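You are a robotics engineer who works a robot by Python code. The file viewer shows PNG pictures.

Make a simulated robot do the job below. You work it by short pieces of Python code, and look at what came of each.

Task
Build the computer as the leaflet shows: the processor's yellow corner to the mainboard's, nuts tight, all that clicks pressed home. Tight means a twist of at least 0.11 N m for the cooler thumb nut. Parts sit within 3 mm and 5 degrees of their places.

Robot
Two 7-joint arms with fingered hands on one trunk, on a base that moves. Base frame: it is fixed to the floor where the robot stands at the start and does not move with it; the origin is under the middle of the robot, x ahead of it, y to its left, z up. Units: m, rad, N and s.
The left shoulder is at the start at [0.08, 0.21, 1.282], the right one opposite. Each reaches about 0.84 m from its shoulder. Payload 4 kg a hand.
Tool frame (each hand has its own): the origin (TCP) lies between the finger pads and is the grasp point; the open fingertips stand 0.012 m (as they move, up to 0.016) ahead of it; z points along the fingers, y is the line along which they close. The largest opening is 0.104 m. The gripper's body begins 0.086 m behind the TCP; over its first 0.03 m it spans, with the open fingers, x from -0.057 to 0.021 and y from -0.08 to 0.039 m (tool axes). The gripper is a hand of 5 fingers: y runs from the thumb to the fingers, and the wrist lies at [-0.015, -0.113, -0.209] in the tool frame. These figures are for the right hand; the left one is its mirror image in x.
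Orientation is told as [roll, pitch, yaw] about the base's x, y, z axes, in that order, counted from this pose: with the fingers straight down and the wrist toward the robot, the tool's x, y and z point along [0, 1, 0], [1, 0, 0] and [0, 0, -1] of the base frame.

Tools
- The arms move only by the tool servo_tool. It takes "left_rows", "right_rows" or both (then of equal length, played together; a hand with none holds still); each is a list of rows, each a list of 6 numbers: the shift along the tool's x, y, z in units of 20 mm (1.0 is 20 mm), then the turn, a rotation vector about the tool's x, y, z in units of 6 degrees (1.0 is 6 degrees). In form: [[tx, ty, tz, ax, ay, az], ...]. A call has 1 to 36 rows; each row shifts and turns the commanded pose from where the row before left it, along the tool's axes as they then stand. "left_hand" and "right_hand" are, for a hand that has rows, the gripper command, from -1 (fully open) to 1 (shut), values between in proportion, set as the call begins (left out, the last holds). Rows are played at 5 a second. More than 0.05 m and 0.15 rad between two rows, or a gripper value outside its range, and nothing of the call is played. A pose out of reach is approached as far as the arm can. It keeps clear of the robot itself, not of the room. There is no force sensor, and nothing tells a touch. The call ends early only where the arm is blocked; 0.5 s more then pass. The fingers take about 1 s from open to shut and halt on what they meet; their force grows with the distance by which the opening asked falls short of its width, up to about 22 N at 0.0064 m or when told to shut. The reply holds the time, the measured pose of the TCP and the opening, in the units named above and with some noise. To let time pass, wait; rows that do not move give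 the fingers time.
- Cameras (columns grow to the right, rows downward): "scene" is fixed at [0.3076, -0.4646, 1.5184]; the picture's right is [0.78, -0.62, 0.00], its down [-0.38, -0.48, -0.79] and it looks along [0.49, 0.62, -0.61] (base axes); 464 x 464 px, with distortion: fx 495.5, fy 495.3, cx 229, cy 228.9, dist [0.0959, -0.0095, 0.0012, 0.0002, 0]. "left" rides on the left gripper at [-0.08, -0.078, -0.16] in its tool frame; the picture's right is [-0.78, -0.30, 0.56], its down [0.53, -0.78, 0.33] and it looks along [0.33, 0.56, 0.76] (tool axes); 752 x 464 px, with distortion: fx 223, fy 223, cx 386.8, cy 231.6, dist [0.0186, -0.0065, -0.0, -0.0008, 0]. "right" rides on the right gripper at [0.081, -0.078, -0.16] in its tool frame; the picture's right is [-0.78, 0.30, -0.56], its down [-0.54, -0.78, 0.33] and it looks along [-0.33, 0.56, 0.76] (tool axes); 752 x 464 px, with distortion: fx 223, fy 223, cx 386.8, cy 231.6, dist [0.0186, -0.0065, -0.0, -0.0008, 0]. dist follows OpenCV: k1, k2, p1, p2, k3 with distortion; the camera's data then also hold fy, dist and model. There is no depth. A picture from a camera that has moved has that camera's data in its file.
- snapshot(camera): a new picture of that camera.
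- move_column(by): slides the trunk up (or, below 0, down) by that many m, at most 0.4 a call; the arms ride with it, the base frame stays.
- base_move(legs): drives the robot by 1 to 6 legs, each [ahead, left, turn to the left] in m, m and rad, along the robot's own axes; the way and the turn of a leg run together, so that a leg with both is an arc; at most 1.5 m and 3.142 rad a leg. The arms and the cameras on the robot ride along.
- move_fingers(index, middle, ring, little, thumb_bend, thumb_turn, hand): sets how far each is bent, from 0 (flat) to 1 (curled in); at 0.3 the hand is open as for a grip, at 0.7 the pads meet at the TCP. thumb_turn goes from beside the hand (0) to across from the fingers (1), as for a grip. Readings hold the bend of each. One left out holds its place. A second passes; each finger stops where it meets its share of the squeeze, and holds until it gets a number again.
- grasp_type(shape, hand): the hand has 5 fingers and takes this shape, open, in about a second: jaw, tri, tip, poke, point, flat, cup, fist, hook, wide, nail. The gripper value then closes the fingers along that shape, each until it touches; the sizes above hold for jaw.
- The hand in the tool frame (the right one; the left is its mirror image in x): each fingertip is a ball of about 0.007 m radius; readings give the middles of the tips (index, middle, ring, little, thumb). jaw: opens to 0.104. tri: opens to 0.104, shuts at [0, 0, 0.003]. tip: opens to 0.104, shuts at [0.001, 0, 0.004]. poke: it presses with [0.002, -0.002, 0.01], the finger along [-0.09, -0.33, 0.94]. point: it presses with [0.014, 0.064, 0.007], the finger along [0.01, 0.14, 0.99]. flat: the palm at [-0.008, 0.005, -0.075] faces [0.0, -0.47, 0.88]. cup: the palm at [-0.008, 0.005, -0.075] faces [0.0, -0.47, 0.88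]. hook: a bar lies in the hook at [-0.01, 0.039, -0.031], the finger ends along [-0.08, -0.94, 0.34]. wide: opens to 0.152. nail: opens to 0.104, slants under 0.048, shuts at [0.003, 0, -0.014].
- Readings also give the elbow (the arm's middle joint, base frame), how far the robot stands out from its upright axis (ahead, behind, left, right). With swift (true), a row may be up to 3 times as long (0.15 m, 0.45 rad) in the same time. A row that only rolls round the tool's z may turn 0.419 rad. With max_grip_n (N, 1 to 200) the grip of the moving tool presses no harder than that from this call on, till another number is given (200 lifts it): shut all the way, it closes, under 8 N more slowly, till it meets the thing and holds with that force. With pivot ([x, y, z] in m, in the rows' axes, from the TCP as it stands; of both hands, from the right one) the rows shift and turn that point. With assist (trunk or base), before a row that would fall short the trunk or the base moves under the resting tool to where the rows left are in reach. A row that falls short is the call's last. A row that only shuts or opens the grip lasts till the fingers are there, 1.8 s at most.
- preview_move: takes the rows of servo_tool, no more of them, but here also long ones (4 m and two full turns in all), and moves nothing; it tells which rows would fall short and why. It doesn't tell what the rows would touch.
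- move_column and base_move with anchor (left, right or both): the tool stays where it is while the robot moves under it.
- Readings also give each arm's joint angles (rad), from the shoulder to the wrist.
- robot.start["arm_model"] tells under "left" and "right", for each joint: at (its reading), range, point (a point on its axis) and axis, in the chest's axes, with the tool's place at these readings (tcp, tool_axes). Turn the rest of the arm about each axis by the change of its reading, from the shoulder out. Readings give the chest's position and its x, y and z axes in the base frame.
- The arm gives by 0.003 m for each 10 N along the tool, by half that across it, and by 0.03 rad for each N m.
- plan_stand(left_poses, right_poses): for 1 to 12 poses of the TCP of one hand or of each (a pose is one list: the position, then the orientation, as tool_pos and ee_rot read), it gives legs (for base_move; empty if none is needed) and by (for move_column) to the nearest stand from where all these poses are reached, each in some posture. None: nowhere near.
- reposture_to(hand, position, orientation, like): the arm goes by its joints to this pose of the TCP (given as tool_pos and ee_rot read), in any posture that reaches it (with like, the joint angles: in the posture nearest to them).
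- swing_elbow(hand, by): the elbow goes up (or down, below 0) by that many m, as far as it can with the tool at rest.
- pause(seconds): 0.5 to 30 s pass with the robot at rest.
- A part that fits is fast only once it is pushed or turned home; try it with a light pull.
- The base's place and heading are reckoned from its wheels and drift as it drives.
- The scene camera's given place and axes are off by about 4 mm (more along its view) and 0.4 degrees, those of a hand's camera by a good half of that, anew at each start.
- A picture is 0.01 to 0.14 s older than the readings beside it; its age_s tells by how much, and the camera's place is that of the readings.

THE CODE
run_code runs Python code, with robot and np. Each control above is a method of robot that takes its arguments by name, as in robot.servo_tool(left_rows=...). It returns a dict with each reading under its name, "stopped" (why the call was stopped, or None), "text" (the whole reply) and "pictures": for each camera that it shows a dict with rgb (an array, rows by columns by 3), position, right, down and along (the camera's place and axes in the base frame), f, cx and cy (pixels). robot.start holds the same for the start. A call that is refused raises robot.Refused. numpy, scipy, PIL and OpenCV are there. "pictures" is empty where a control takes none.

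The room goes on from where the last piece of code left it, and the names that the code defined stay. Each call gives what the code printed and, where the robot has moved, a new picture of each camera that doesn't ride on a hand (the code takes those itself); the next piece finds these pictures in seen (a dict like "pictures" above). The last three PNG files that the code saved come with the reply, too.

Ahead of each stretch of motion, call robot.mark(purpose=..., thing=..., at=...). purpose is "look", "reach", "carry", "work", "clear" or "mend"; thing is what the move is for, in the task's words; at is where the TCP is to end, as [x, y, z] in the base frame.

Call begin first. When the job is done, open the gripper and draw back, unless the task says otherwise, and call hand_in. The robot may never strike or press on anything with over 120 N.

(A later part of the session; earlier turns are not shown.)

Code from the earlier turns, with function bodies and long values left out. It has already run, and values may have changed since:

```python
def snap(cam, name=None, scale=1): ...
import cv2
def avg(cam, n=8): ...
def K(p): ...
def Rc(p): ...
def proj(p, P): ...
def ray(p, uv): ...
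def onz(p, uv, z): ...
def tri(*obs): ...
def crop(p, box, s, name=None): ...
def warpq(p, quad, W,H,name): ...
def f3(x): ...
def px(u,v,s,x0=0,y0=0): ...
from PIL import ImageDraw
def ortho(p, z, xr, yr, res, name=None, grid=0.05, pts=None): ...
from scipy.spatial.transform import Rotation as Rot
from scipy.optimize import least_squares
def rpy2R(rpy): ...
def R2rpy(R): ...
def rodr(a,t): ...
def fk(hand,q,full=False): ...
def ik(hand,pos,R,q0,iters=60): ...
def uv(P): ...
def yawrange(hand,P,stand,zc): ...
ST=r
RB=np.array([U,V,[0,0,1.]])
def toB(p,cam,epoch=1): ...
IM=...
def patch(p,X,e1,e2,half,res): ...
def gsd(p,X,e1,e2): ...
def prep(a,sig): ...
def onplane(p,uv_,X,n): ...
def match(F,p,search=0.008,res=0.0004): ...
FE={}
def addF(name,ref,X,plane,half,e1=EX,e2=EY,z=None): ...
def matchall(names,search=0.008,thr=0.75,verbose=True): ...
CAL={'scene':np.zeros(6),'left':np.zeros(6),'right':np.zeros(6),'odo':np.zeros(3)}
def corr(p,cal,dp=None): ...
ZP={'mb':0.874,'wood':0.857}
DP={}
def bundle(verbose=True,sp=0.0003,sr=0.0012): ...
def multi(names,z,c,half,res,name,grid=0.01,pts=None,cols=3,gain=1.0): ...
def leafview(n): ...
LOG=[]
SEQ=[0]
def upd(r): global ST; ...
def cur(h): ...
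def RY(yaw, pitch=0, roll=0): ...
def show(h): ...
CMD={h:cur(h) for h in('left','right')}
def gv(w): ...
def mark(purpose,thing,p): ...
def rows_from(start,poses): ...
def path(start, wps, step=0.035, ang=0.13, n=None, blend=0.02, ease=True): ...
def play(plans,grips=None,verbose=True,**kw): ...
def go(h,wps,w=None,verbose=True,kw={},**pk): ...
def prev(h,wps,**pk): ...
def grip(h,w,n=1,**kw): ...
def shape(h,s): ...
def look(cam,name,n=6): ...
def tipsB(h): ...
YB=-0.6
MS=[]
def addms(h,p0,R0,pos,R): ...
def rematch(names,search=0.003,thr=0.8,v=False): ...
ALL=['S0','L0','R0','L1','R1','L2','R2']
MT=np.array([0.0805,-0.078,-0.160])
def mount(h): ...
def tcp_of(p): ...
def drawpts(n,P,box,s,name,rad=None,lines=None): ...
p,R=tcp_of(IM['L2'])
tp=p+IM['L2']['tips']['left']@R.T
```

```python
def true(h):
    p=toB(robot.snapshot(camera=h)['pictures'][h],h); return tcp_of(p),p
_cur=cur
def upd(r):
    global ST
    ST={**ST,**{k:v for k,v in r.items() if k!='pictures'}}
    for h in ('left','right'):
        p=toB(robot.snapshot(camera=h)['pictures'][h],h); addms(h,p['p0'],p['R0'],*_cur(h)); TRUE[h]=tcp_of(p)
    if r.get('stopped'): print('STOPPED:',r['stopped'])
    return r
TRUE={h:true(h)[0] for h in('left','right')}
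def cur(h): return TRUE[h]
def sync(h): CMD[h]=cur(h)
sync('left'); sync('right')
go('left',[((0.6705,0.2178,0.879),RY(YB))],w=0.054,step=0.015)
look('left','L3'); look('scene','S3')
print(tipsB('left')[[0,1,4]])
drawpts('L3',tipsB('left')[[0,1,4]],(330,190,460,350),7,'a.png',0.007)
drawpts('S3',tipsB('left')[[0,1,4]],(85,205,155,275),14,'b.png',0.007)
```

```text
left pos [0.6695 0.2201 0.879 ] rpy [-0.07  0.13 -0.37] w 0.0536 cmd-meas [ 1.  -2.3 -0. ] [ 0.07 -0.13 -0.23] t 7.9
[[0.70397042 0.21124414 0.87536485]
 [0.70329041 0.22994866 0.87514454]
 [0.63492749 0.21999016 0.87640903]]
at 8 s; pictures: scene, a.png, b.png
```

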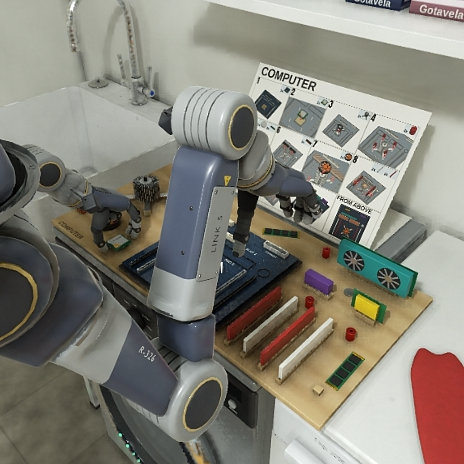

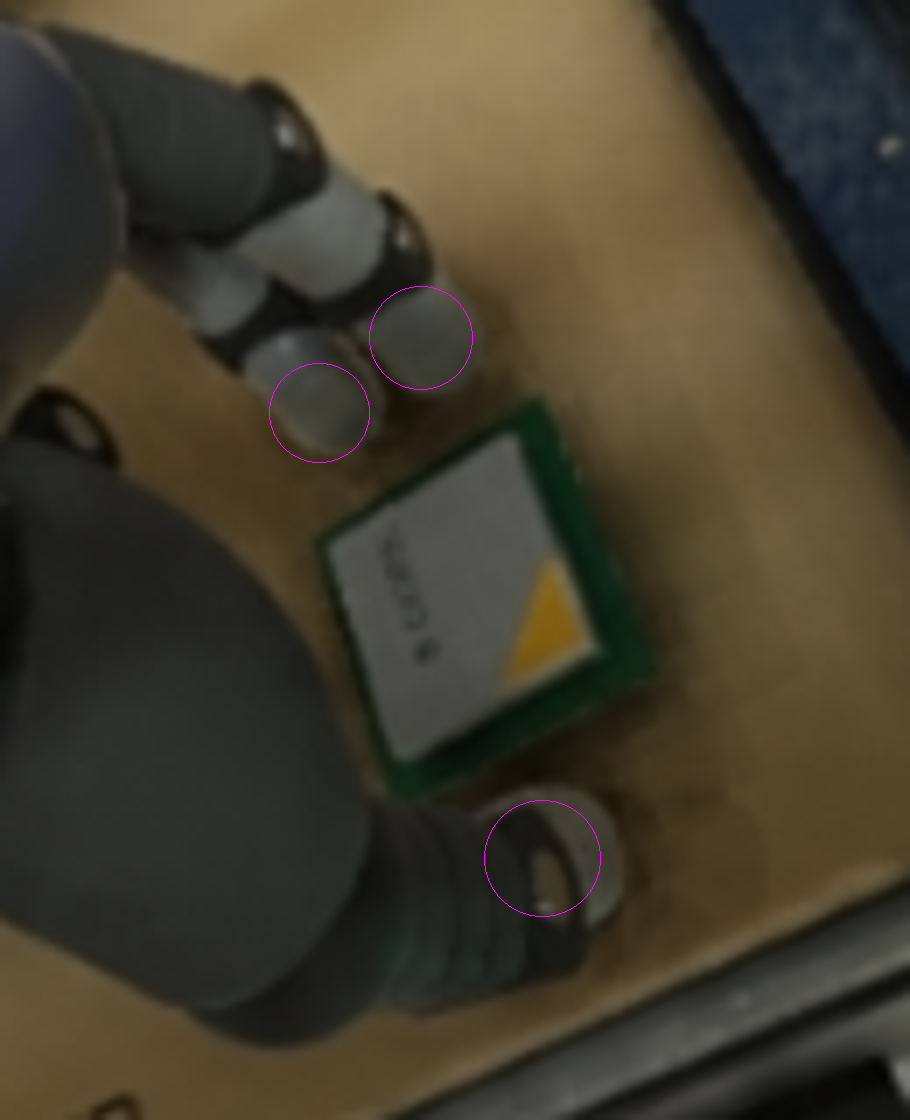

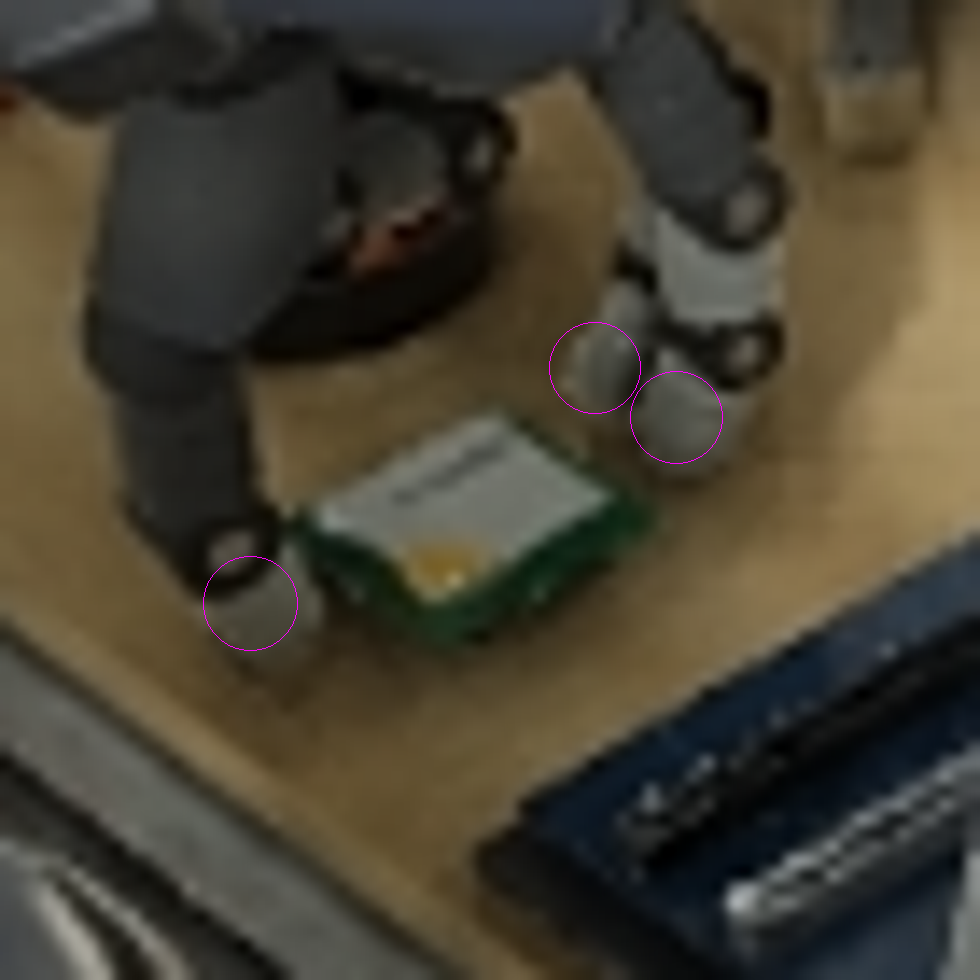

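```python
def locate(name,search=0.004,thr=0.8,v=True,rot=0.0015):
    # per-picture pose from the known marks
    for it in range(2):
        matchall([name],search if it==0 else 0.002,thr,v and it==0)
        ks=[k for k,F in FE.items() if name in F['obs'] and len(F['obs'])>=3]
        if len(ks)<3: print('few marks',ks); return None
        X=np.array([FE[k]['X'] for k in ks]); o=np.array([FE[k]['obs'][name] for k in ks])
        def res(d):
            e=(proj(corr(IM[name],CAL,d),X)-o).ravel()/0.2
            return np.r_[e/(1+(e/2.5)**2)**0.35,d[:3]/0.0015,d[3:]/rot]
        s=least_squares(res,DP.get(name,np.zeros(6)),x_scale=1e-3); DP[name]=s.x; IM[name]=corr(IM[name],CAL,s.x)
    e=proj(IM[name],X)-o
    if v: print(name,len(ks),'dp',np.round(s.x*1e3,1),'rms',f3(np.sqrt((e**2).mean())))
    return tcp_im(name)
def tcp_im(name):
    p=IM[name]; d=DP.get(name,np.zeros(6)); q=dict(p); q['p0']=p['p0']+d[:3]; q['R0']=p['R0']@Rot.from_rotvec(d[3:]).as_matrix().T
    return tcp_of(q)
p,R=locate('L3'); print(f3(p),np.degrees(R2rpy(R)), 'reading',f3(_cur('left')[0]),np.degrees(R2rpy(_cur('left')[1])))
for t,A in MS[-2:]: print(f3(t))
def fkB(h):
    pos,R=fk(h,ST[h+'_joint angles']); C=np.array(ST['chest axes']).T
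    return RB@(C@pos+ST['chest position']),RB@C@R
print(f3(fkB('left')[0]),ST['chest position'],ST['chest axes'],ST['robot x, y, heading'])
print(LOG[-1])
```

```text
L3  ssd2(0.97 -1.2 3.1) slot2(0.81 -2.2 3.1) ssd1(0.97 -1.5 2.8) caps(0.94 -1.0 2.8) cpu(0.93 -1.2 2.4) lf00(0.96 -1.0 2.9) d0(0.98 -1.0 3.0) d1(0.93 -0.8 2.7) d2(0.89 -1.2 2.5) d3(0.93 -1.1 2.7) d4(0.96 -1.3 2.6) d5(0.98 -1.3 2.9) d6(0.98 -1.2 3.0) d7(0.93 -1.1 2.6) d8(0.81 -1.4 2.3) d9(0.98 -1.2 2.7) d13(0.80 1.1 -1.5) d14(0.86 -0.9 2.7) d15(0.91 -0.9 2.7) d16(0.91 -1.2 2.8) compL2a(0.94 -1.4 1.8) compL2b(0.95 -1.2 2.0)
L3 21 dp [ 0.7 -2.3  0.4 -0.1 -0.9 -1.4] rms 0.1044
[0.6705 0.2176 0.8795] [-0.06994619  0.05995828 -0.43923298] reading [0.6701 0.2182 0.8789] [-0.11459156  0.17188734 -0.4369571 ]
[ 0.0788 -0.0786 -0.16  ]
[ 0.0808 -0.0785 -0.1611]
[0.6674 0.2191 0.8818] [0.2255, 0.0643, 1.2833] [[0.9905, 0.1374, -0.0019], [-0.1374, 0.9905, 0.0001], [0.0019, 0.0002, 1.0]] [0.2242, 0.0626, 0.137]
t: 7.9
left_tool_pos: [0.6332, 0.3093, 0.8789]
left_ee_rot: [-0.002, 0.003, 0.132]
left_gripper_width: 0.0536
left_shape: tri
left_bend: [0.49, 0.49, 0.95, 0.96, 0.49, 1.0]
left_fingertips: [[-0.0086, 0.0345, 0.0036], [0.0101, 0.0337, 0.0038], [0.0248, -0.0067, -0.0552], [0.0363, -0.0085, -0.0614], [-0.0003, -0.0346, 0.0027]]
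left_joint angles: [0.639, -0.072, -0.632, 1.92, -0.026, -1.215, -0.028]
left_elbow: [0.2395, 0.2647, 0.9846]
right_tool_pos: [0.7017, -0.0538, 1.0828]
right_ee_rot: [0.0, 0.002, 0.137]
right_gripper_width: 0.1039
right_shape: jaw
right_bend: [0.3, 0.3, 0.3, 0.3, 0.3, 0.97]
right_fingertips: [[0.0058, 0.0585, 0.0033], [-0.0113, 0.0592, 0.004], [-0.028, 0.0593, -0.0003], [-0.0438, 0.0571, -0.0188], [-0.0001, -0.0586, 0.0019]]
right_joint angles: [0.183, 0.581, -0.271, 2.1, 0.099, -2.014, 0.168]
right_elbow: [0.4788, -0.1471, 1.0206]
left joints allow a turn about the tool's z of: [3.84, -1.396]
trunk travel left (down, up): [-0.657, 0.183]
robot x, y, heading: [0.2242, 0.0626, 0.137]
stands out: [0.535, 0.27, 0.3, 0.294]
chest position: [0.2255, 0.0643, 1.2833]
chest axes: [[0.9905, 0.1374, -0.0019], [-0.1374, 0.9905, 0.0001], [0.0019, 0.0002, 1.0]]
at 8 s; pictures: none, as the robot has not moved
```

```python
def blend(p,pos,R):
    t,A=mount(p['cam']); p2=pos+R@t; R2=A@R.T
    p['p0']=(p['p0']+p2)/2; rv=Rot.from_matrix(R2@p['R0'].T).as_rotvec(); p['R0']=Rot.from_rotvec(rv/2).as_matrix()@p['R0']; return p
def upd(r):
    global ST
    ST={**ST,**{k:v for k,v in r.items() if k!='pictures'}}
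    for h in ('left','right'):
        p=toB(robot.snapshot(camera=h)['pictures'][h],h); addms(h,p['p0'],p['R0'],*_cur(h)); TRUE[h]=tcp_of(blend(p,*_cur(h)))
    if r.get('stopped'): print('STOPPED:',r['stopped'])
    return r
def look(cam,name,n=5):
    p=toB(avg(cam,n),cam,0 if cam=='scene' else 1); SEQ[0]+=1; p['seq']=SEQ[0]
    if cam!='scene': p=blend(p,*_cur(cam))
    p['tcp']={h:cur(h) for h in('left','right')}; p['cmd']=dict(CMD); p['tips']={h:np.array(ST[h+'_fingertips']) for h in('left','right')}
    IM[name]=corr(p,CAL); return IM[name]
blend(IM['L3'],*_cur('left')); DP.pop('L3')
blend(IM['L2'],RB@np.array([0,0,0])+IM['L2']['tcp']['left'][0],IM['L2']['tcp']['left'][1]); blend(IM['R2'],*IM['R2']['tcp']['right'])
blend(IM['L1'],RB@np.array([0.7154, 0.3943, 1.1564]),RB@rpy2R([-0.001, 0.004, 0.139])); blend(IM['R1'],RB@np.array([0.7049, -0.0527, 1.083]),RB@rpy2R([-0.002, 0.004, 0.137]))
for h,n in (('left','L0'),('right','R0')): blend(IM[n],RB@np.array(robot.start[h+'_tool_pos']),RB@rpy2R(robot.start[h+'_ee_rot']))
bundle(True,0.0007,0.0012)
grip('left',0.0,max_grip_n=8)
print(ST['left_fingertips'])
FE['cpu']['gone']=SEQ[0]
mark('carry','processor',[0.704,0.034,0.893])
go('left',[((0.6705,0.2178,0.895),RY(YB))],step=0.008)
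look('left','L4'); look('scene','S4')
drawpts('L4',tipsB('left')[[0,1,4]],(330,190,460,350),7,'a.png',0.007)
drawpts('S4',tipsB('left')[[0,1,4]],(85,205,155,275),14,'b.png',0.007)
```

```text
S0 25 rms 0.1198 bad [] dp [0. 0. 0. 0. 0. 0.]
L0 34 rms 0.1103 bad [] dp [ 0.1  0.4  0.3  0.2 -0.4  0.4]
R0 22 rms 0.1242 bad [] dp [-0.1 -0.5 -0.1  0.1  0.1 -0.3]
L1 35 rms 0.0811 bad [] dp [-0.   0.   0.1  0.  -0.5  0.7]
R1 30 rms 0.0635 bad [] dp [-0.5  0.3  0.1  0.3  0.5 -0.1]
L2 30 rms 0.1011 bad [] dp [ 0.1  0.2 -0.2 -0.1  0.8 -0.1]
R2 31 rms 0.0768 bad [] dp [ 0.5  0.1 -0.1 -0.2 -0.5  0.3]
L3 21 rms 0.069 bad [] dp [-0.1 -0.6  0.  -0.3 -0.6 -0.8]
scene [-0.6  0.5  9.4 -7.3 -0.2 -6.5] +- [1.8 1.7 2.1 1.5 1.9 1.5]
left [-0.7 -0.4 -1.7 -2.8  2.1  3. ] +- [1.2 1.2 1.6 1.4 1.4 1.6]
right [ 0.2  0.9  0.7  0.7  0.9 -0.7] +- [1.2 1.2 1.5 1.5 1.6 1.7]
odo [ 1.4  1.6 -0.2] +- [0.9 0.9 1.1]
{'mb': np.float64(0.8768722743926421), 'wood': np.float64(0.8602875929449834)} [0.00172946 0.00200585]
left pos [0.6701 0.2181 0.8807] rpy [-0.09  0.06 -0.47] w 0.0329 cmd-meas [ 0.4 -0.3 -1.7] [ 0.09 -0.06 -0.13] t 9.2
[[-0.0084, 0.0225, 0.0038], [0.009, 0.0219, 0.0025], [0.0248, -0.0078, -0.0574], [0.0371, -0.0085, -0.0627], [0.0001, -0.0217, 0.0019]]
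left pos [0.6687 0.2177 0.894 ] rpy [ 0.   -0.04 -1.02] w 0.0222 cmd-meas [1.8 0.1 1. ] [-0.    0.04  0.42] t 10.1
at 10 s; pictures: scene, a.png, b.png
```

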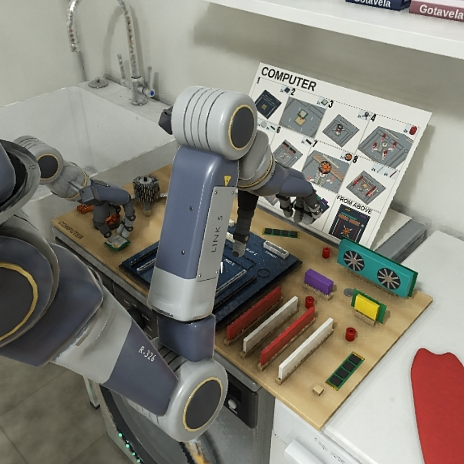

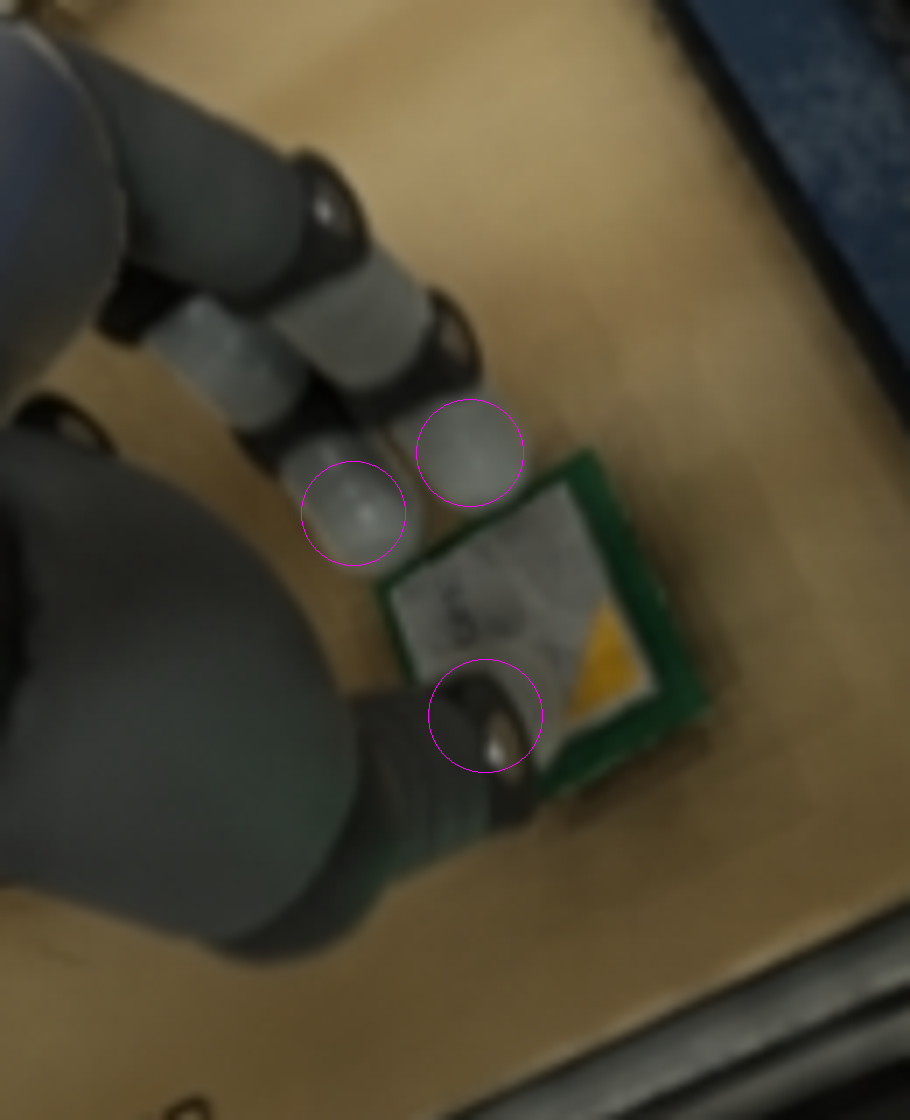

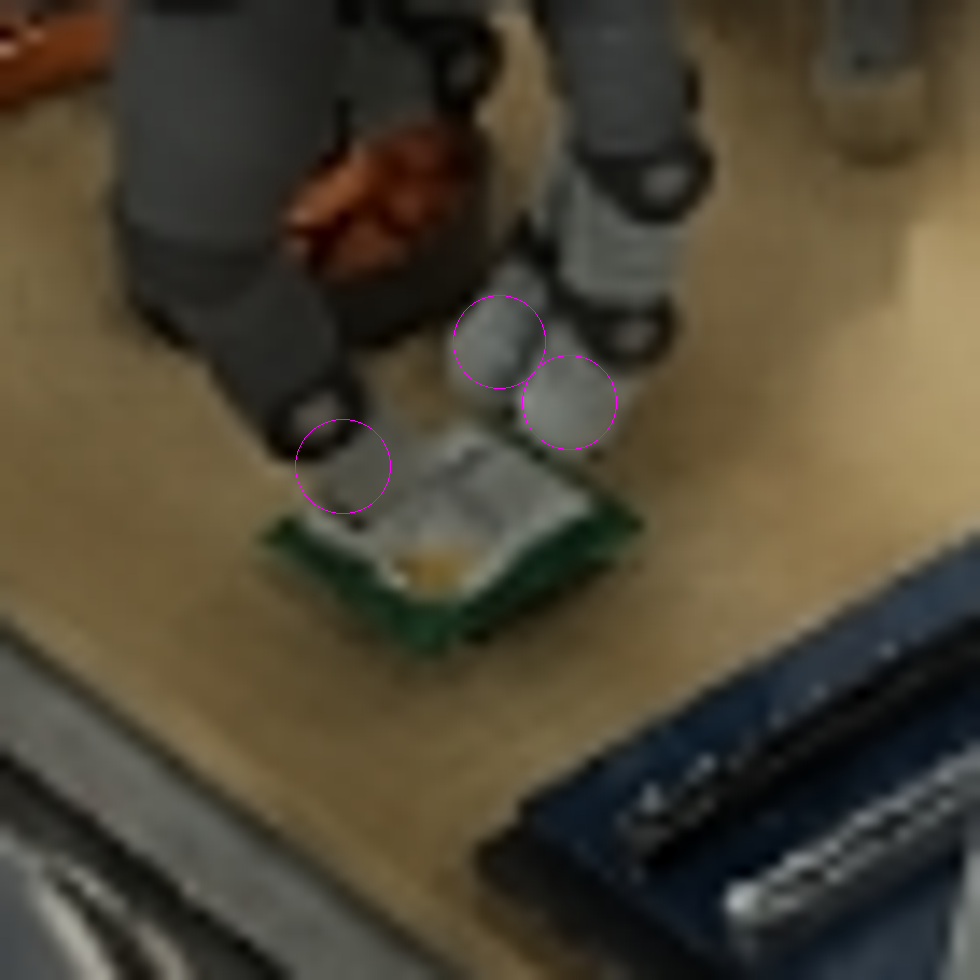

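```python
p,R=locate('L4',v=False); print(f3(p),np.degrees(R2rpy(R)),f3(CMD['left'][0]))
def fit_edges(obs,model,x0,sig=None,w=2.5,iters=4,verbose=True):
    # model(x)-> list of (P0,P1,chan_vec,sign_dir3d); obs: image names; finds the strongest edge along the normal
    x=np.array(x0,float)
    for it in range(iters):
        M=[]
        for n in obs:
            p=IM[n]
            for k,(a,b,ch,out,*only) in enumerate(model(x)):
                if only and n not in only[0]: continue
                g=(p['rgb']@np.array(ch,float)).astype(np.float32)
                L=np.linalg.norm(proj(p,a)-proj(p,b)); m=max(2,int(L/2))
                for t in (np.arange(m)+.5)/m:
                    X=a+(b-a)*t; c=proj(p,X)[0]; d=proj(p,X+(b-a)*1e-3)[0]-c; d/=np.linalg.norm(d); nn=np.array([-d[1],d[0]])
                    if nn@(proj(p,X+1e-4*np.array(out))[0]-c)<0: nn=-nn
                    ww=w if it<iters-1 else min(w,1.5)
                    s=np.arange(-ww-0.5,ww+0.51,0.1); W=(c+s[:,None]*nn).astype(np.float32)
                    if W.min()<1 or W[:,0].max()>g.shape[1]-2 or W[:,1].max()>g.shape[0]-2: continue
                    v=np.mean([cv2.remap(g,(W[:,0]+o*d[0])[None].astype(np.float32),(W[:,1]+o*d[1])[None].astype(np.float32),cv2.INTER_CUBIC)[0] for o in(-.7,0,.7)],0)
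                    dv=v[:-10]-v[10:]; i=dv.argmax()
                    if i in(0,len(dv)-1) or dv[i]<4: continue
                    M.append((n,k,t,c+s[i+5]*nn,nn,dv[i]))
        def res(x):
            E=model(x); r=[(proj(IM[n],E[k][0]+(E[k][1]-E[k][0])*t)[0]-c)@nn/0.3 for n,k,t,c,nn,_ in M]
            r=np.array(r); r=r/(1+(r/1.5)**2)**0.4
            return np.r_[r,(x-x0)/np.array(sig)]
        s=least_squares(res,x,x_scale=np.array(sig)); x=s.x
    if verbose:
        sd=np.sqrt(np.diag(np.linalg.inv(s.jac.T@s.jac))); print('fit',f3(x),'sd',f3(sd),'n',len(M),'rms',f3(np.sqrt((s.fun[:len(M)]**2).mean())*0.3))
    return x
def rect(c,hx,hy,yaw,ch,shrink=0.12,sides=(0,1,2,3),only=None,tilt=(0,0)):
    Rz=Rot.from_euler('xyz',[tilt[0],tilt[1],yaw],degrees=True).as_matrix(); ex,ey=Rz[:,0],Rz[:,1]; c=np.array(c,float); E=[]
    for i,(o,ho,t,ht) in enumerate(((ex,hx,ey,hy),(-ex,hx,ey,hy),(ey,hy,ex,hx),(-ey,hy,ex,hx))):
        if i in sides: E.append((c+o*ho-t*ht*(1-shrink),c+o*ho+t*ht*(1-shrink),ch,o)+((only,) if only else ()))
    return E
def outline(c,hx,hy,yaw):
    Rz=Rot.from_euler('z',yaw,degrees=True).as_matrix(); return np.array(c)+np.array([[hx,hy,0],[hx,-hy,0],[-hx,-hy,0],[-hx,hy,0],[hx,hy,0]])@Rz.T
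RED=(1,0,0);GRY=(.33,.33,.33)
xc=fit_edges(['L1','L2','L3','R0','S0'],lambda x:rect(x[:3],x[4],x[4],x[3],RED),[0.6705,0.2178,0.875,-0.6,0.016],[.003,.003,.003,3,.001])
xc2=fit_edges(['L4','S4'],lambda x:rect(x[:3],xc[4],xc[4],x[3],RED),[0.669,0.2178,xc[2],-0.6],[.003,.003,.0003,5])
multi(['L3','L4'],xc[2],(0.67,0.22),0.035,0.0001,'c.png',cols=2,gain=1.4)
```

```text
[0.6697 0.2173 0.8948] [-0.04714472 -0.02038956 -0.92841758] [0.6705 0.2178 0.895 ]
fit [ 0.6706  0.2189  0.8743 -0.11    0.0156] sd [1.000e-04 1.000e-04 1.000e-04 2.161e-01 0.000e+00] n 191 rms 0.183
fit [ 0.6683  0.2191  0.8744 -0.0637] sd [1.000e-04 1.000e-04 2.000e-04 4.026e-01] n 63 rms 0.2187
at 10 s; pictures: c.png
```

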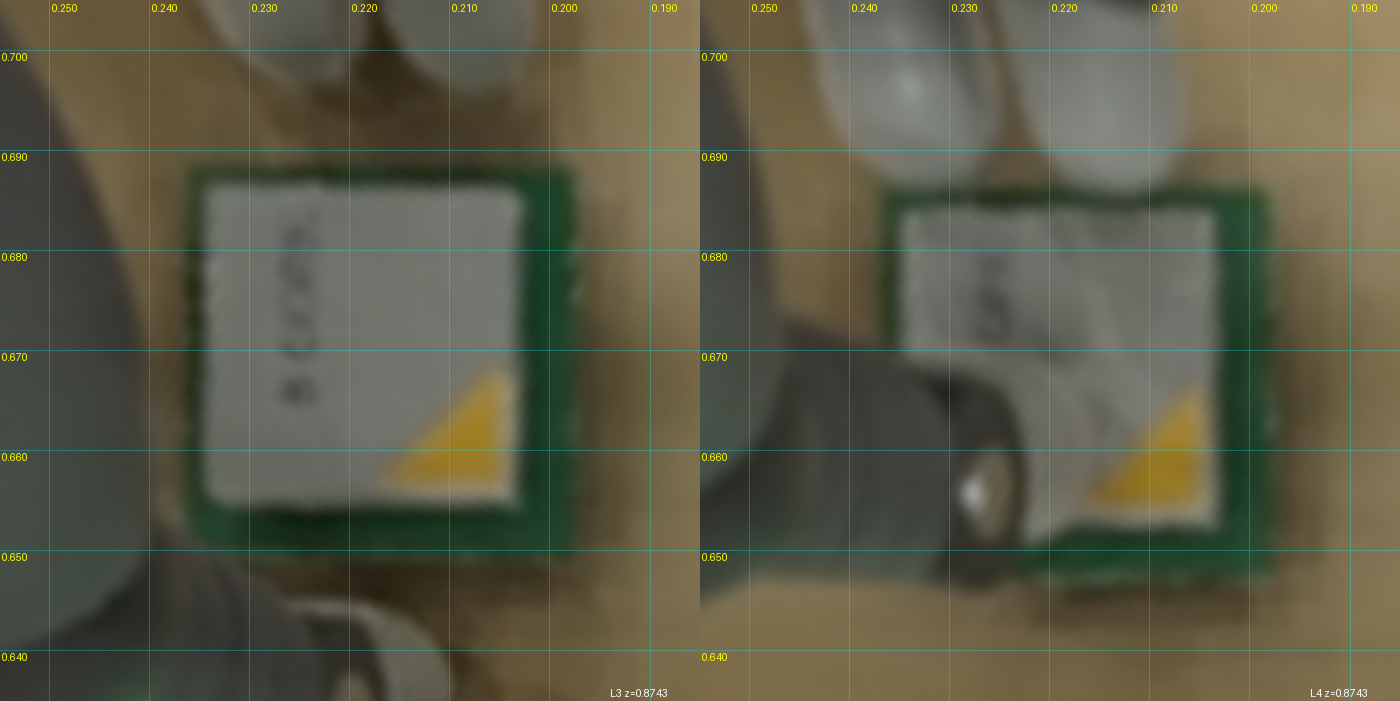

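```python
mark('mend','processor',[0.6688,0.2191,0.8744])
YB=-0.2
tg=(np.array([0.6690,0.2193,0.8744]),RY(YB))
play({'left':[CMD['left']]*2+path(CMD['left'],[tg],step=0.007)},{'left':gv(0.054)},max_grip_n=12)
grip('left',0.0,max_grip_n=12)
print(ST['left_fingertips'])
look('left','L5'); p,R=locate('L5',v=False); print(f3(p),np.degrees(R2rpy(R)))
xc3=fit_edges(['L5'],lambda x:rect(x[:3],xc[4],xc[4],x[3],RED),[0.669,0.2191,xc[2],-0.2],[.003,.003,.0003,5])
look('scene','S5')
drawpts('L5',tipsB('left')[[0,1,4]],(330,190,460,350),7,'a.png',0.007)
drawpts('S5',tipsB('left')[[0,1,4]],(85,205,155,275),14,'b.png',0.007)
```

```text
left pos [0.668  0.2198 0.8735] rpy [-0.02  0.09 -0.49] w 0.0522 cmd-meas [ 1.  -0.5  0.9] [ 0.02 -0.09  0.29] t 12.7
left pos [0.6675 0.2196 0.8733] rpy [-0.01  0.01 -0.48] w 0.0354 cmd-meas [ 1.5 -0.3  1.1] [ 0.01 -0.01  0.28] t 13.9
[[-0.0085, 0.0243, 0.0041], [0.0091, 0.0241, 0.0045], [0.0255, -0.0067, -0.0561], [0.0363, -0.0079, -0.0631], [-0.0001, -0.0264, 0.0031]]
[0.6682 0.2198 0.8739] [-0.04288556  0.0365344  -0.44203693]
fit [ 0.6675  0.2194  0.8742 -0.1023] sd [2.00e-04 1.00e-04 3.00e-04 3.64e-01] n 58 rms 0.2739
at 14 s; pictures: scene, a.png, b.png
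```

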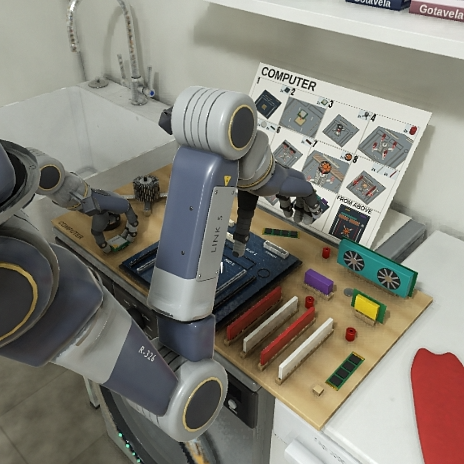

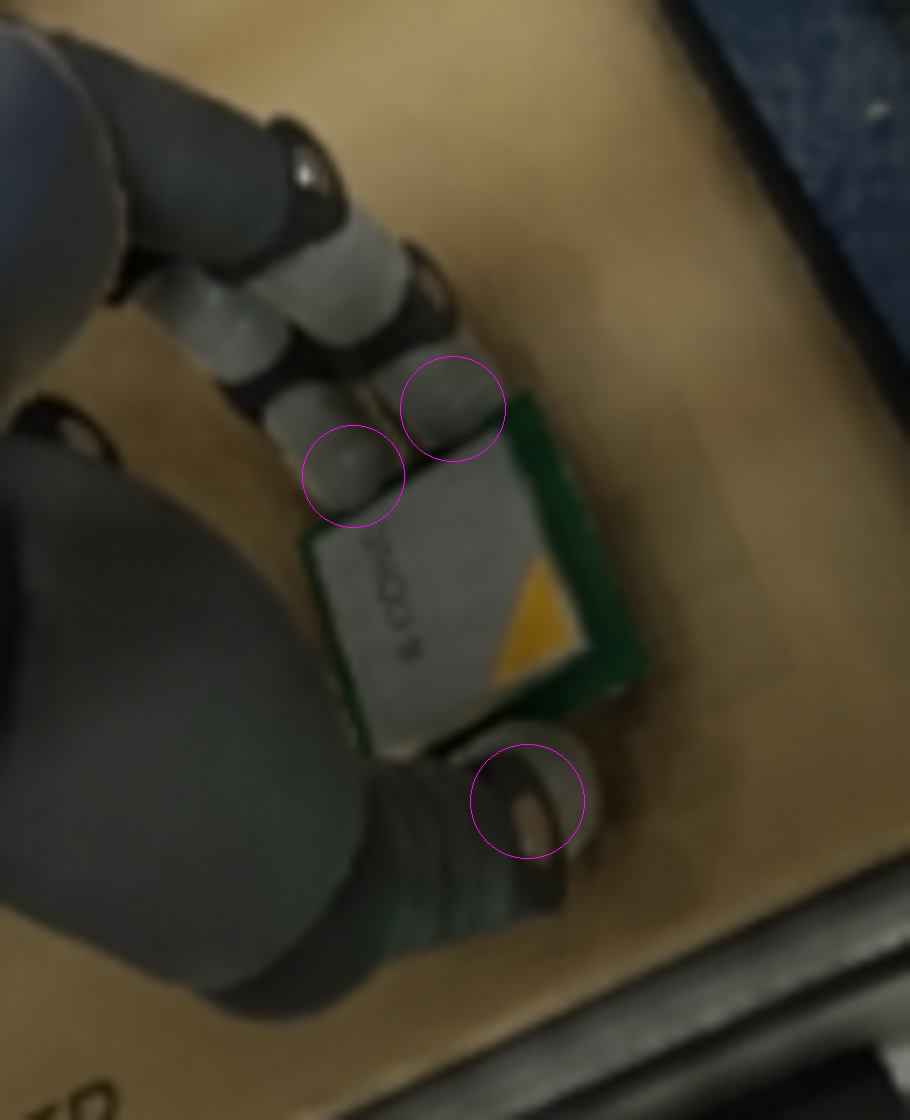

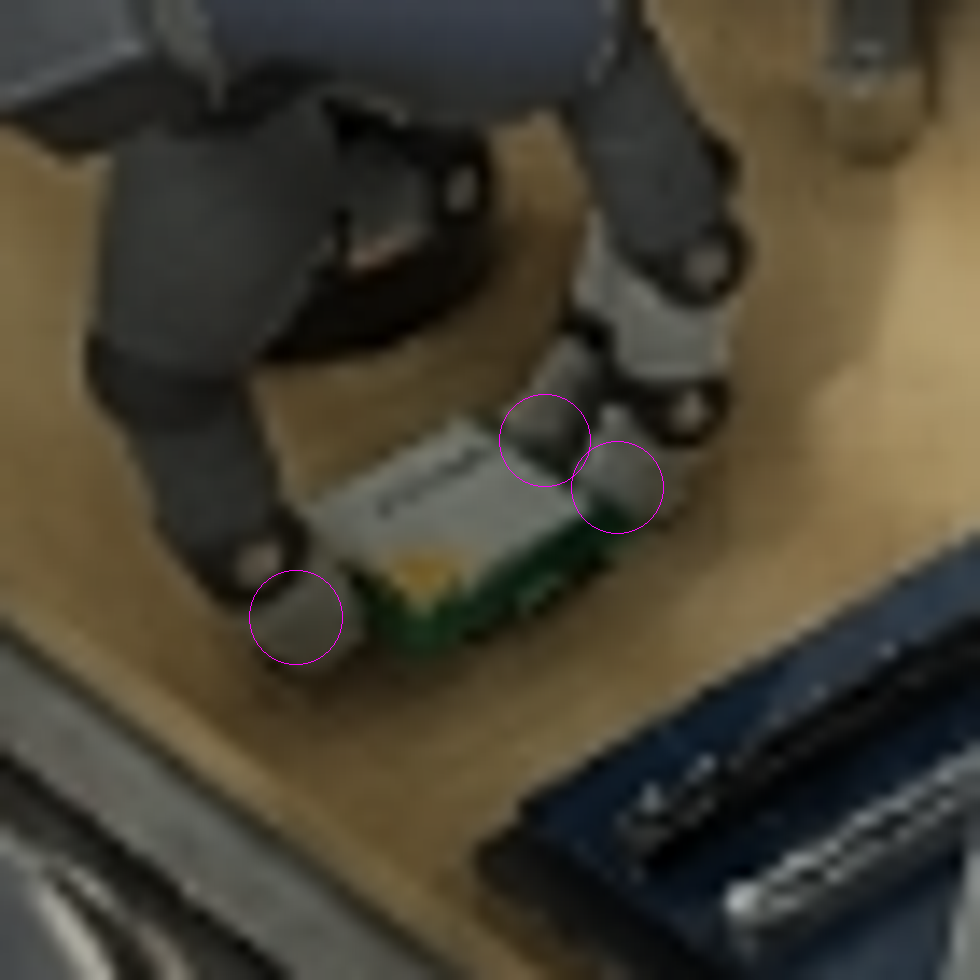

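```python
YEL=(1,0.5,-1.5)
xs=fit_edges(['L1','L2','L3','L5','R1','R2','R0','S0'],lambda x:rect(x[:3],x[4],x[4],x[3],YEL),[0.704,0.034,0.879,-0.2,0.0205],[.003,.003,.003,3,.001])
multi(['L3','R2','L1'],0.8815,(0.704,0.034),0.03,0.0001,'c.png',cols=3,gain=1.8,grid=0.005)
mark('carry','processor',[0.704,0.034,0.893])
wp=[((0.669,0.219,0.935),RY(YB)),((xs[0],xs[1],0.935),RY(YB-90)),((xs[0],xs[1],0.905),RY(YB-90))]
prev('left',wp)
```

```text
fit [ 0.7043  0.0343  0.8803 -0.4163  0.0199] sd [0.     0.     0.     0.0689 0.    ] n 594 rms 0.1965
every row is in reach
left fingertips at the last pose, as now bent (base frame): [[0.685, 0.107, 0.9], [0.702, 0.109, 0.9], [0.714, 0.142, 0.962], [0.725, 0.144, 0.969], [0.687, 0.158, 0.901]]
at 14 s; pictures: scene, c.png
```

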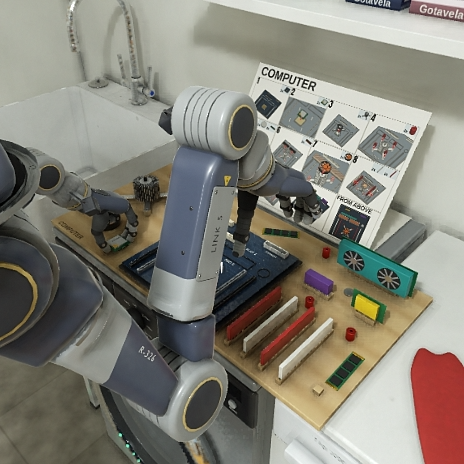

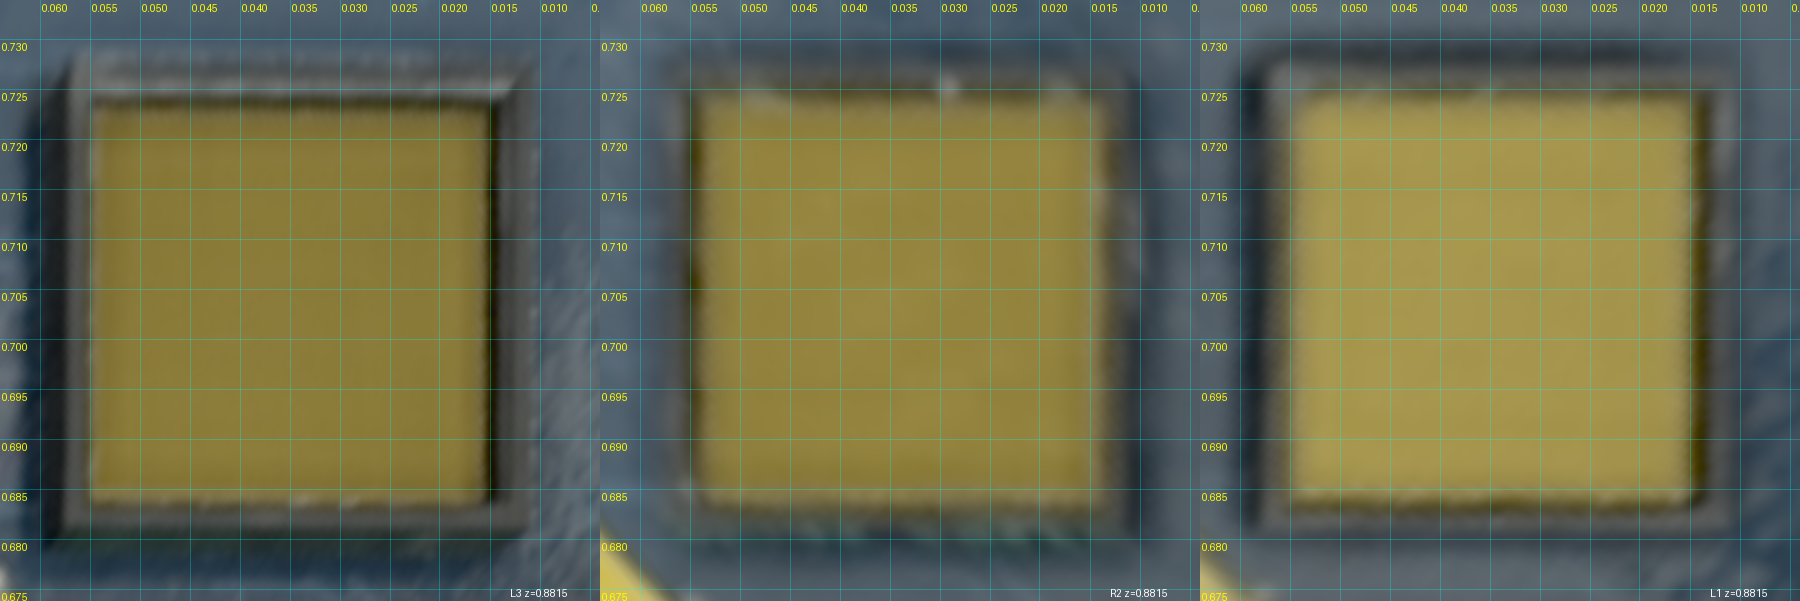

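```python
YB=-0.42
wp=[((0.669,0.219,0.90),RY(-0.2)),((0.674,0.19,0.935),RY(-15)),((xs[0],xs[1]+0.01,0.935),RY(YB-87)),((xs[0],xs[1],0.903),RY(YB-90))]
go('left',wp,step=0.025,ang=0.11,blend=0.012)
look('left','L6'); look('right','R6'); look('scene','S6')
p,R=locate('L6'); print(f3(p),np.degrees(R2rpy(R)))
crop(IM['L6'],(250,100,650,400),4,'a.png'); crop(IM['R6'],(100,140,280,300),7,'b.png')
```

```text
left pos [0.7025 0.0338 0.901 ] rpy [ 6.00e-02  1.30e-01 -9.09e+01] w 0.0341 cmd-meas [1.8 0.6 2. ] [-0.13  0.06  0.48] t 18.1
L6  ssd1(0.97 -2.8 -0.1) caps(0.97 -1.6 0.5) d1(0.84 -1.7 0.4) d2(0.92 -1.9 0.0) d3(0.96 -1.9 0.1) d4(0.91 -2.5 -0.1) d7(0.95 -1.7 -0.1) d9(0.93 -2.6 0.6) d14(0.85 -1.7 0.2) d15(0.93 -1.7 0.2)
L6 12 dp [ 1.2 -0.   1.2 -0.1 -1.2  1.6] rms 0.1513
[0.704  0.0339 0.9024] [  0.1279184    0.12738717 -90.80193575]
at 18 s; pictures: scene, a.png, b.png
```

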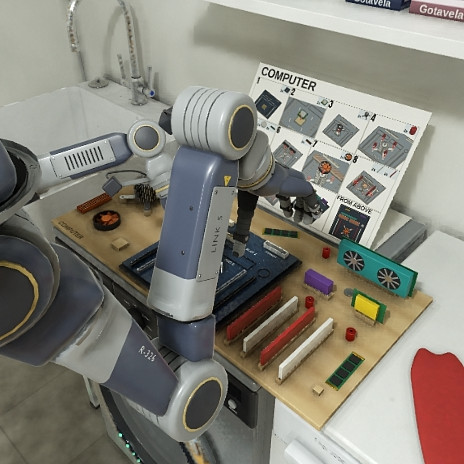

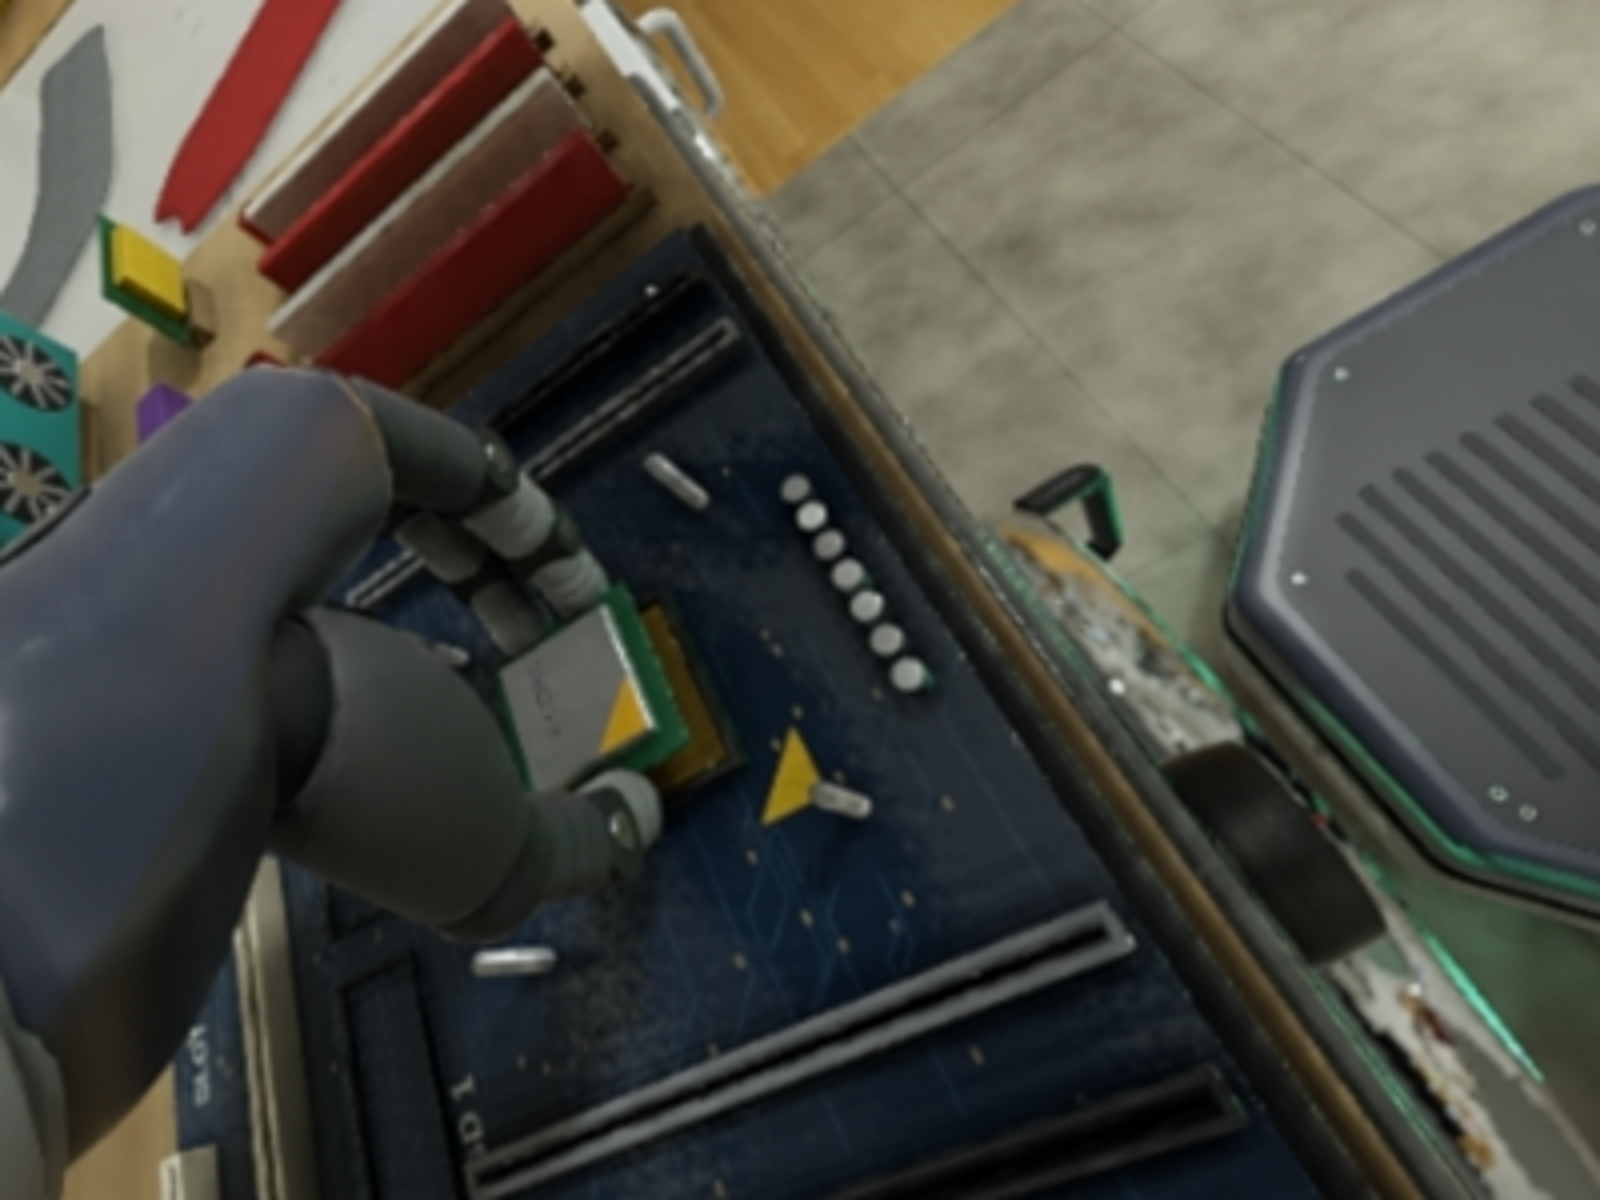

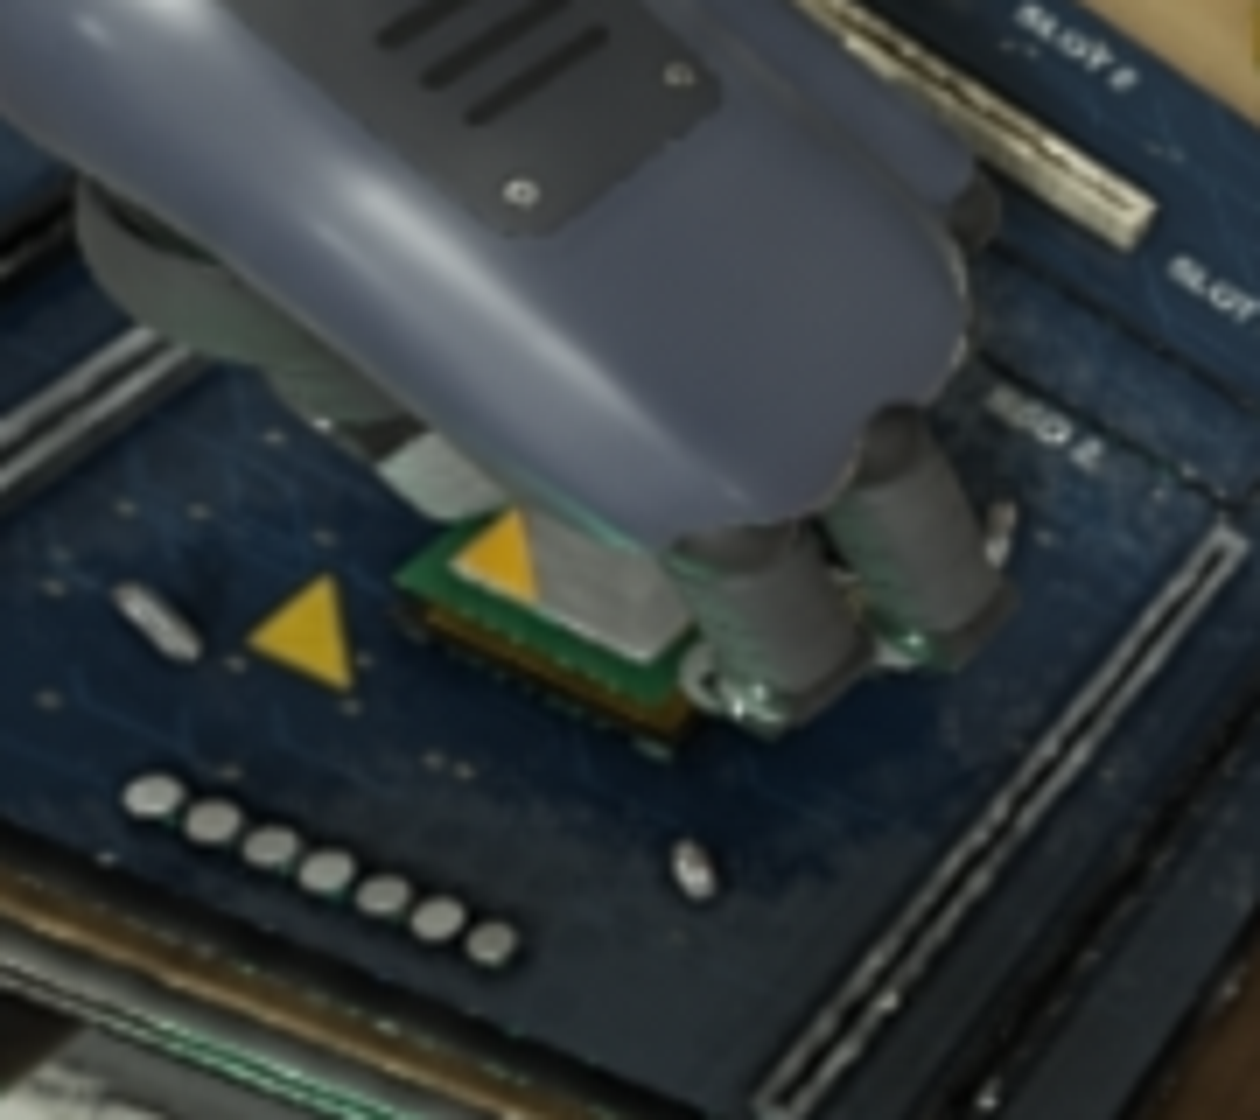

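```python
locate('R6',v=False); bundle(True,0.0007,0.0012)
xs=fit_edges(['L1','L2','L3','L5','R1','R2','R0','S0'],lambda x:rect(x[:3],x[4],x[4],x[3],YEL),xs,[.003,.003,.003,3,.001])
p,R=tcp_im('L6'); print(f3(p),np.degrees(R2rpy(R)),ST['left_fingertips'])
def mdl(x):
    return rect(x[:3],0.0156,0.0156,x[3],RED,0.15,(0,1,2,3),['L6'],x[4:6])+rect(x[:3],0.0156,0.0156,x[3],RED,0.3,(1,),['R6'],x[4:6])
xp=fit_edges(['L6','R6'],mdl,[0.704,0.034,0.9027,YB,0,0],[.003,.003,.002,3,5,5],w=3.5)
def ol3(x,hx,hy,dz=0):
    Rz=Rot.from_euler('xyz',[x[4],x[5],x[3]],degrees=True).as_matrix(); return np.array(x[:3])+np.array([[hx,hy,dz],[hx,-hy,dz],[-hx,-hy,dz],[-hx,hy,dz],[hx,hy,dz]])@Rz.T
Ls=[ol3(xp,0.0156,0.0156),ol3(xp,0.0195,0.0195,-0.0036)]
drawpts('L6',None,(360,230,450,320),12,'a.png',lines=Ls); drawpts('R6',None,(145,195,215,255),16,'b.png',lines=Ls)
```

```text
S0 25 rms 0.1236 bad [] dp [0. 0. 0. 0. 0. 0.]
L0 34 rms 0.1129 bad [] dp [ 0.1  0.5  0.3  0.2 -0.4  0.3]
R0 22 rms 0.1328 bad [] dp [-0.2 -0.5 -0.   0.2  0.2 -0.2]
L1 35 rms 0.082 bad [] dp [-0.1  0.1  0.   0.1 -0.5  0. ]
R1 30 rms 0.0686 bad [] dp [-0.7  0.3  0.1  0.4  0.8 -0.3]
L2 30 rms 0.0948 bad [] dp [-0.3  0.2 -0.6 -0.1  0.8 -0.7]
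R2 31 rms 0.0757 bad [] dp [ 0.3  0.1 -0.1 -0.1 -0.2  0.2]
L3 21 rms 0.0702 bad [] dp [-0.6 -0.6 -0.5 -0.1 -0.7 -1.3]
L4 25 rms 0.054 bad [] dp [ 0.7 -0.4  0.4 -0.7  0.1  0.9]
L5 20 rms 0.0723 bad [] dp [ 0.3  0.2  0.1 -0.3  0.3  0.2]
L6 12 rms 0.1179 bad [] dp [ 0.1  0.   0.6 -0.1 -0.7  0.9]
R6 22 rms 0.0809 bad [] dp [ 0.3  0.1 -0.1 -0.3 -0.6  0.2]
scene [-0.3  0.8  8.5 -7.5  0.3 -6.8] +- [1.6 1.6 1.8 1.4 1.8 1.4]
left [-1.1 -0.1 -2.  -2.1  2.   2.7] +- [0.8 0.7 1.2 1.3 1.2 1.5]
right [ 0.   1.3  0.5  0.8  0.9 -0.9] +- [1.  0.8 1.2 1.5 1.4 1.6]
odo [ 0.8  1.5 -0.5] +- [0.7 0.9 1.1]
{'mb': np.float64(0.8762318522924573), 'wood': np.float64(0.8598393204920344)} [0.00156173 0.00181899]
fit [ 0.7036  0.0346  0.8797 -0.4157  0.0199] sd [0.     0.     0.     0.0694 0.    ] n 594 rms 0.1966
[0.7028 0.0339 0.9017] [  0.09971554   0.12542799 -90.84207877] [[-0.0085, 0.0243, 0.0041], [0.0096, 0.0236, 0.004], [0.0247, -0.0049, -0.065], [0.0369, -0.0061, -0.0705], [-0.0001, -0.0264, 0.0031]]
fit [0.7029 0.0342 0.902  0.5122 3.2631 0.093 ] sd [2.000e-04 3.000e-04 5.000e-04 3.423e-01 4.584e-01 5.576e-01] n 64 rms 0.1515
at 18 s; pictures: a.png, b.png
```

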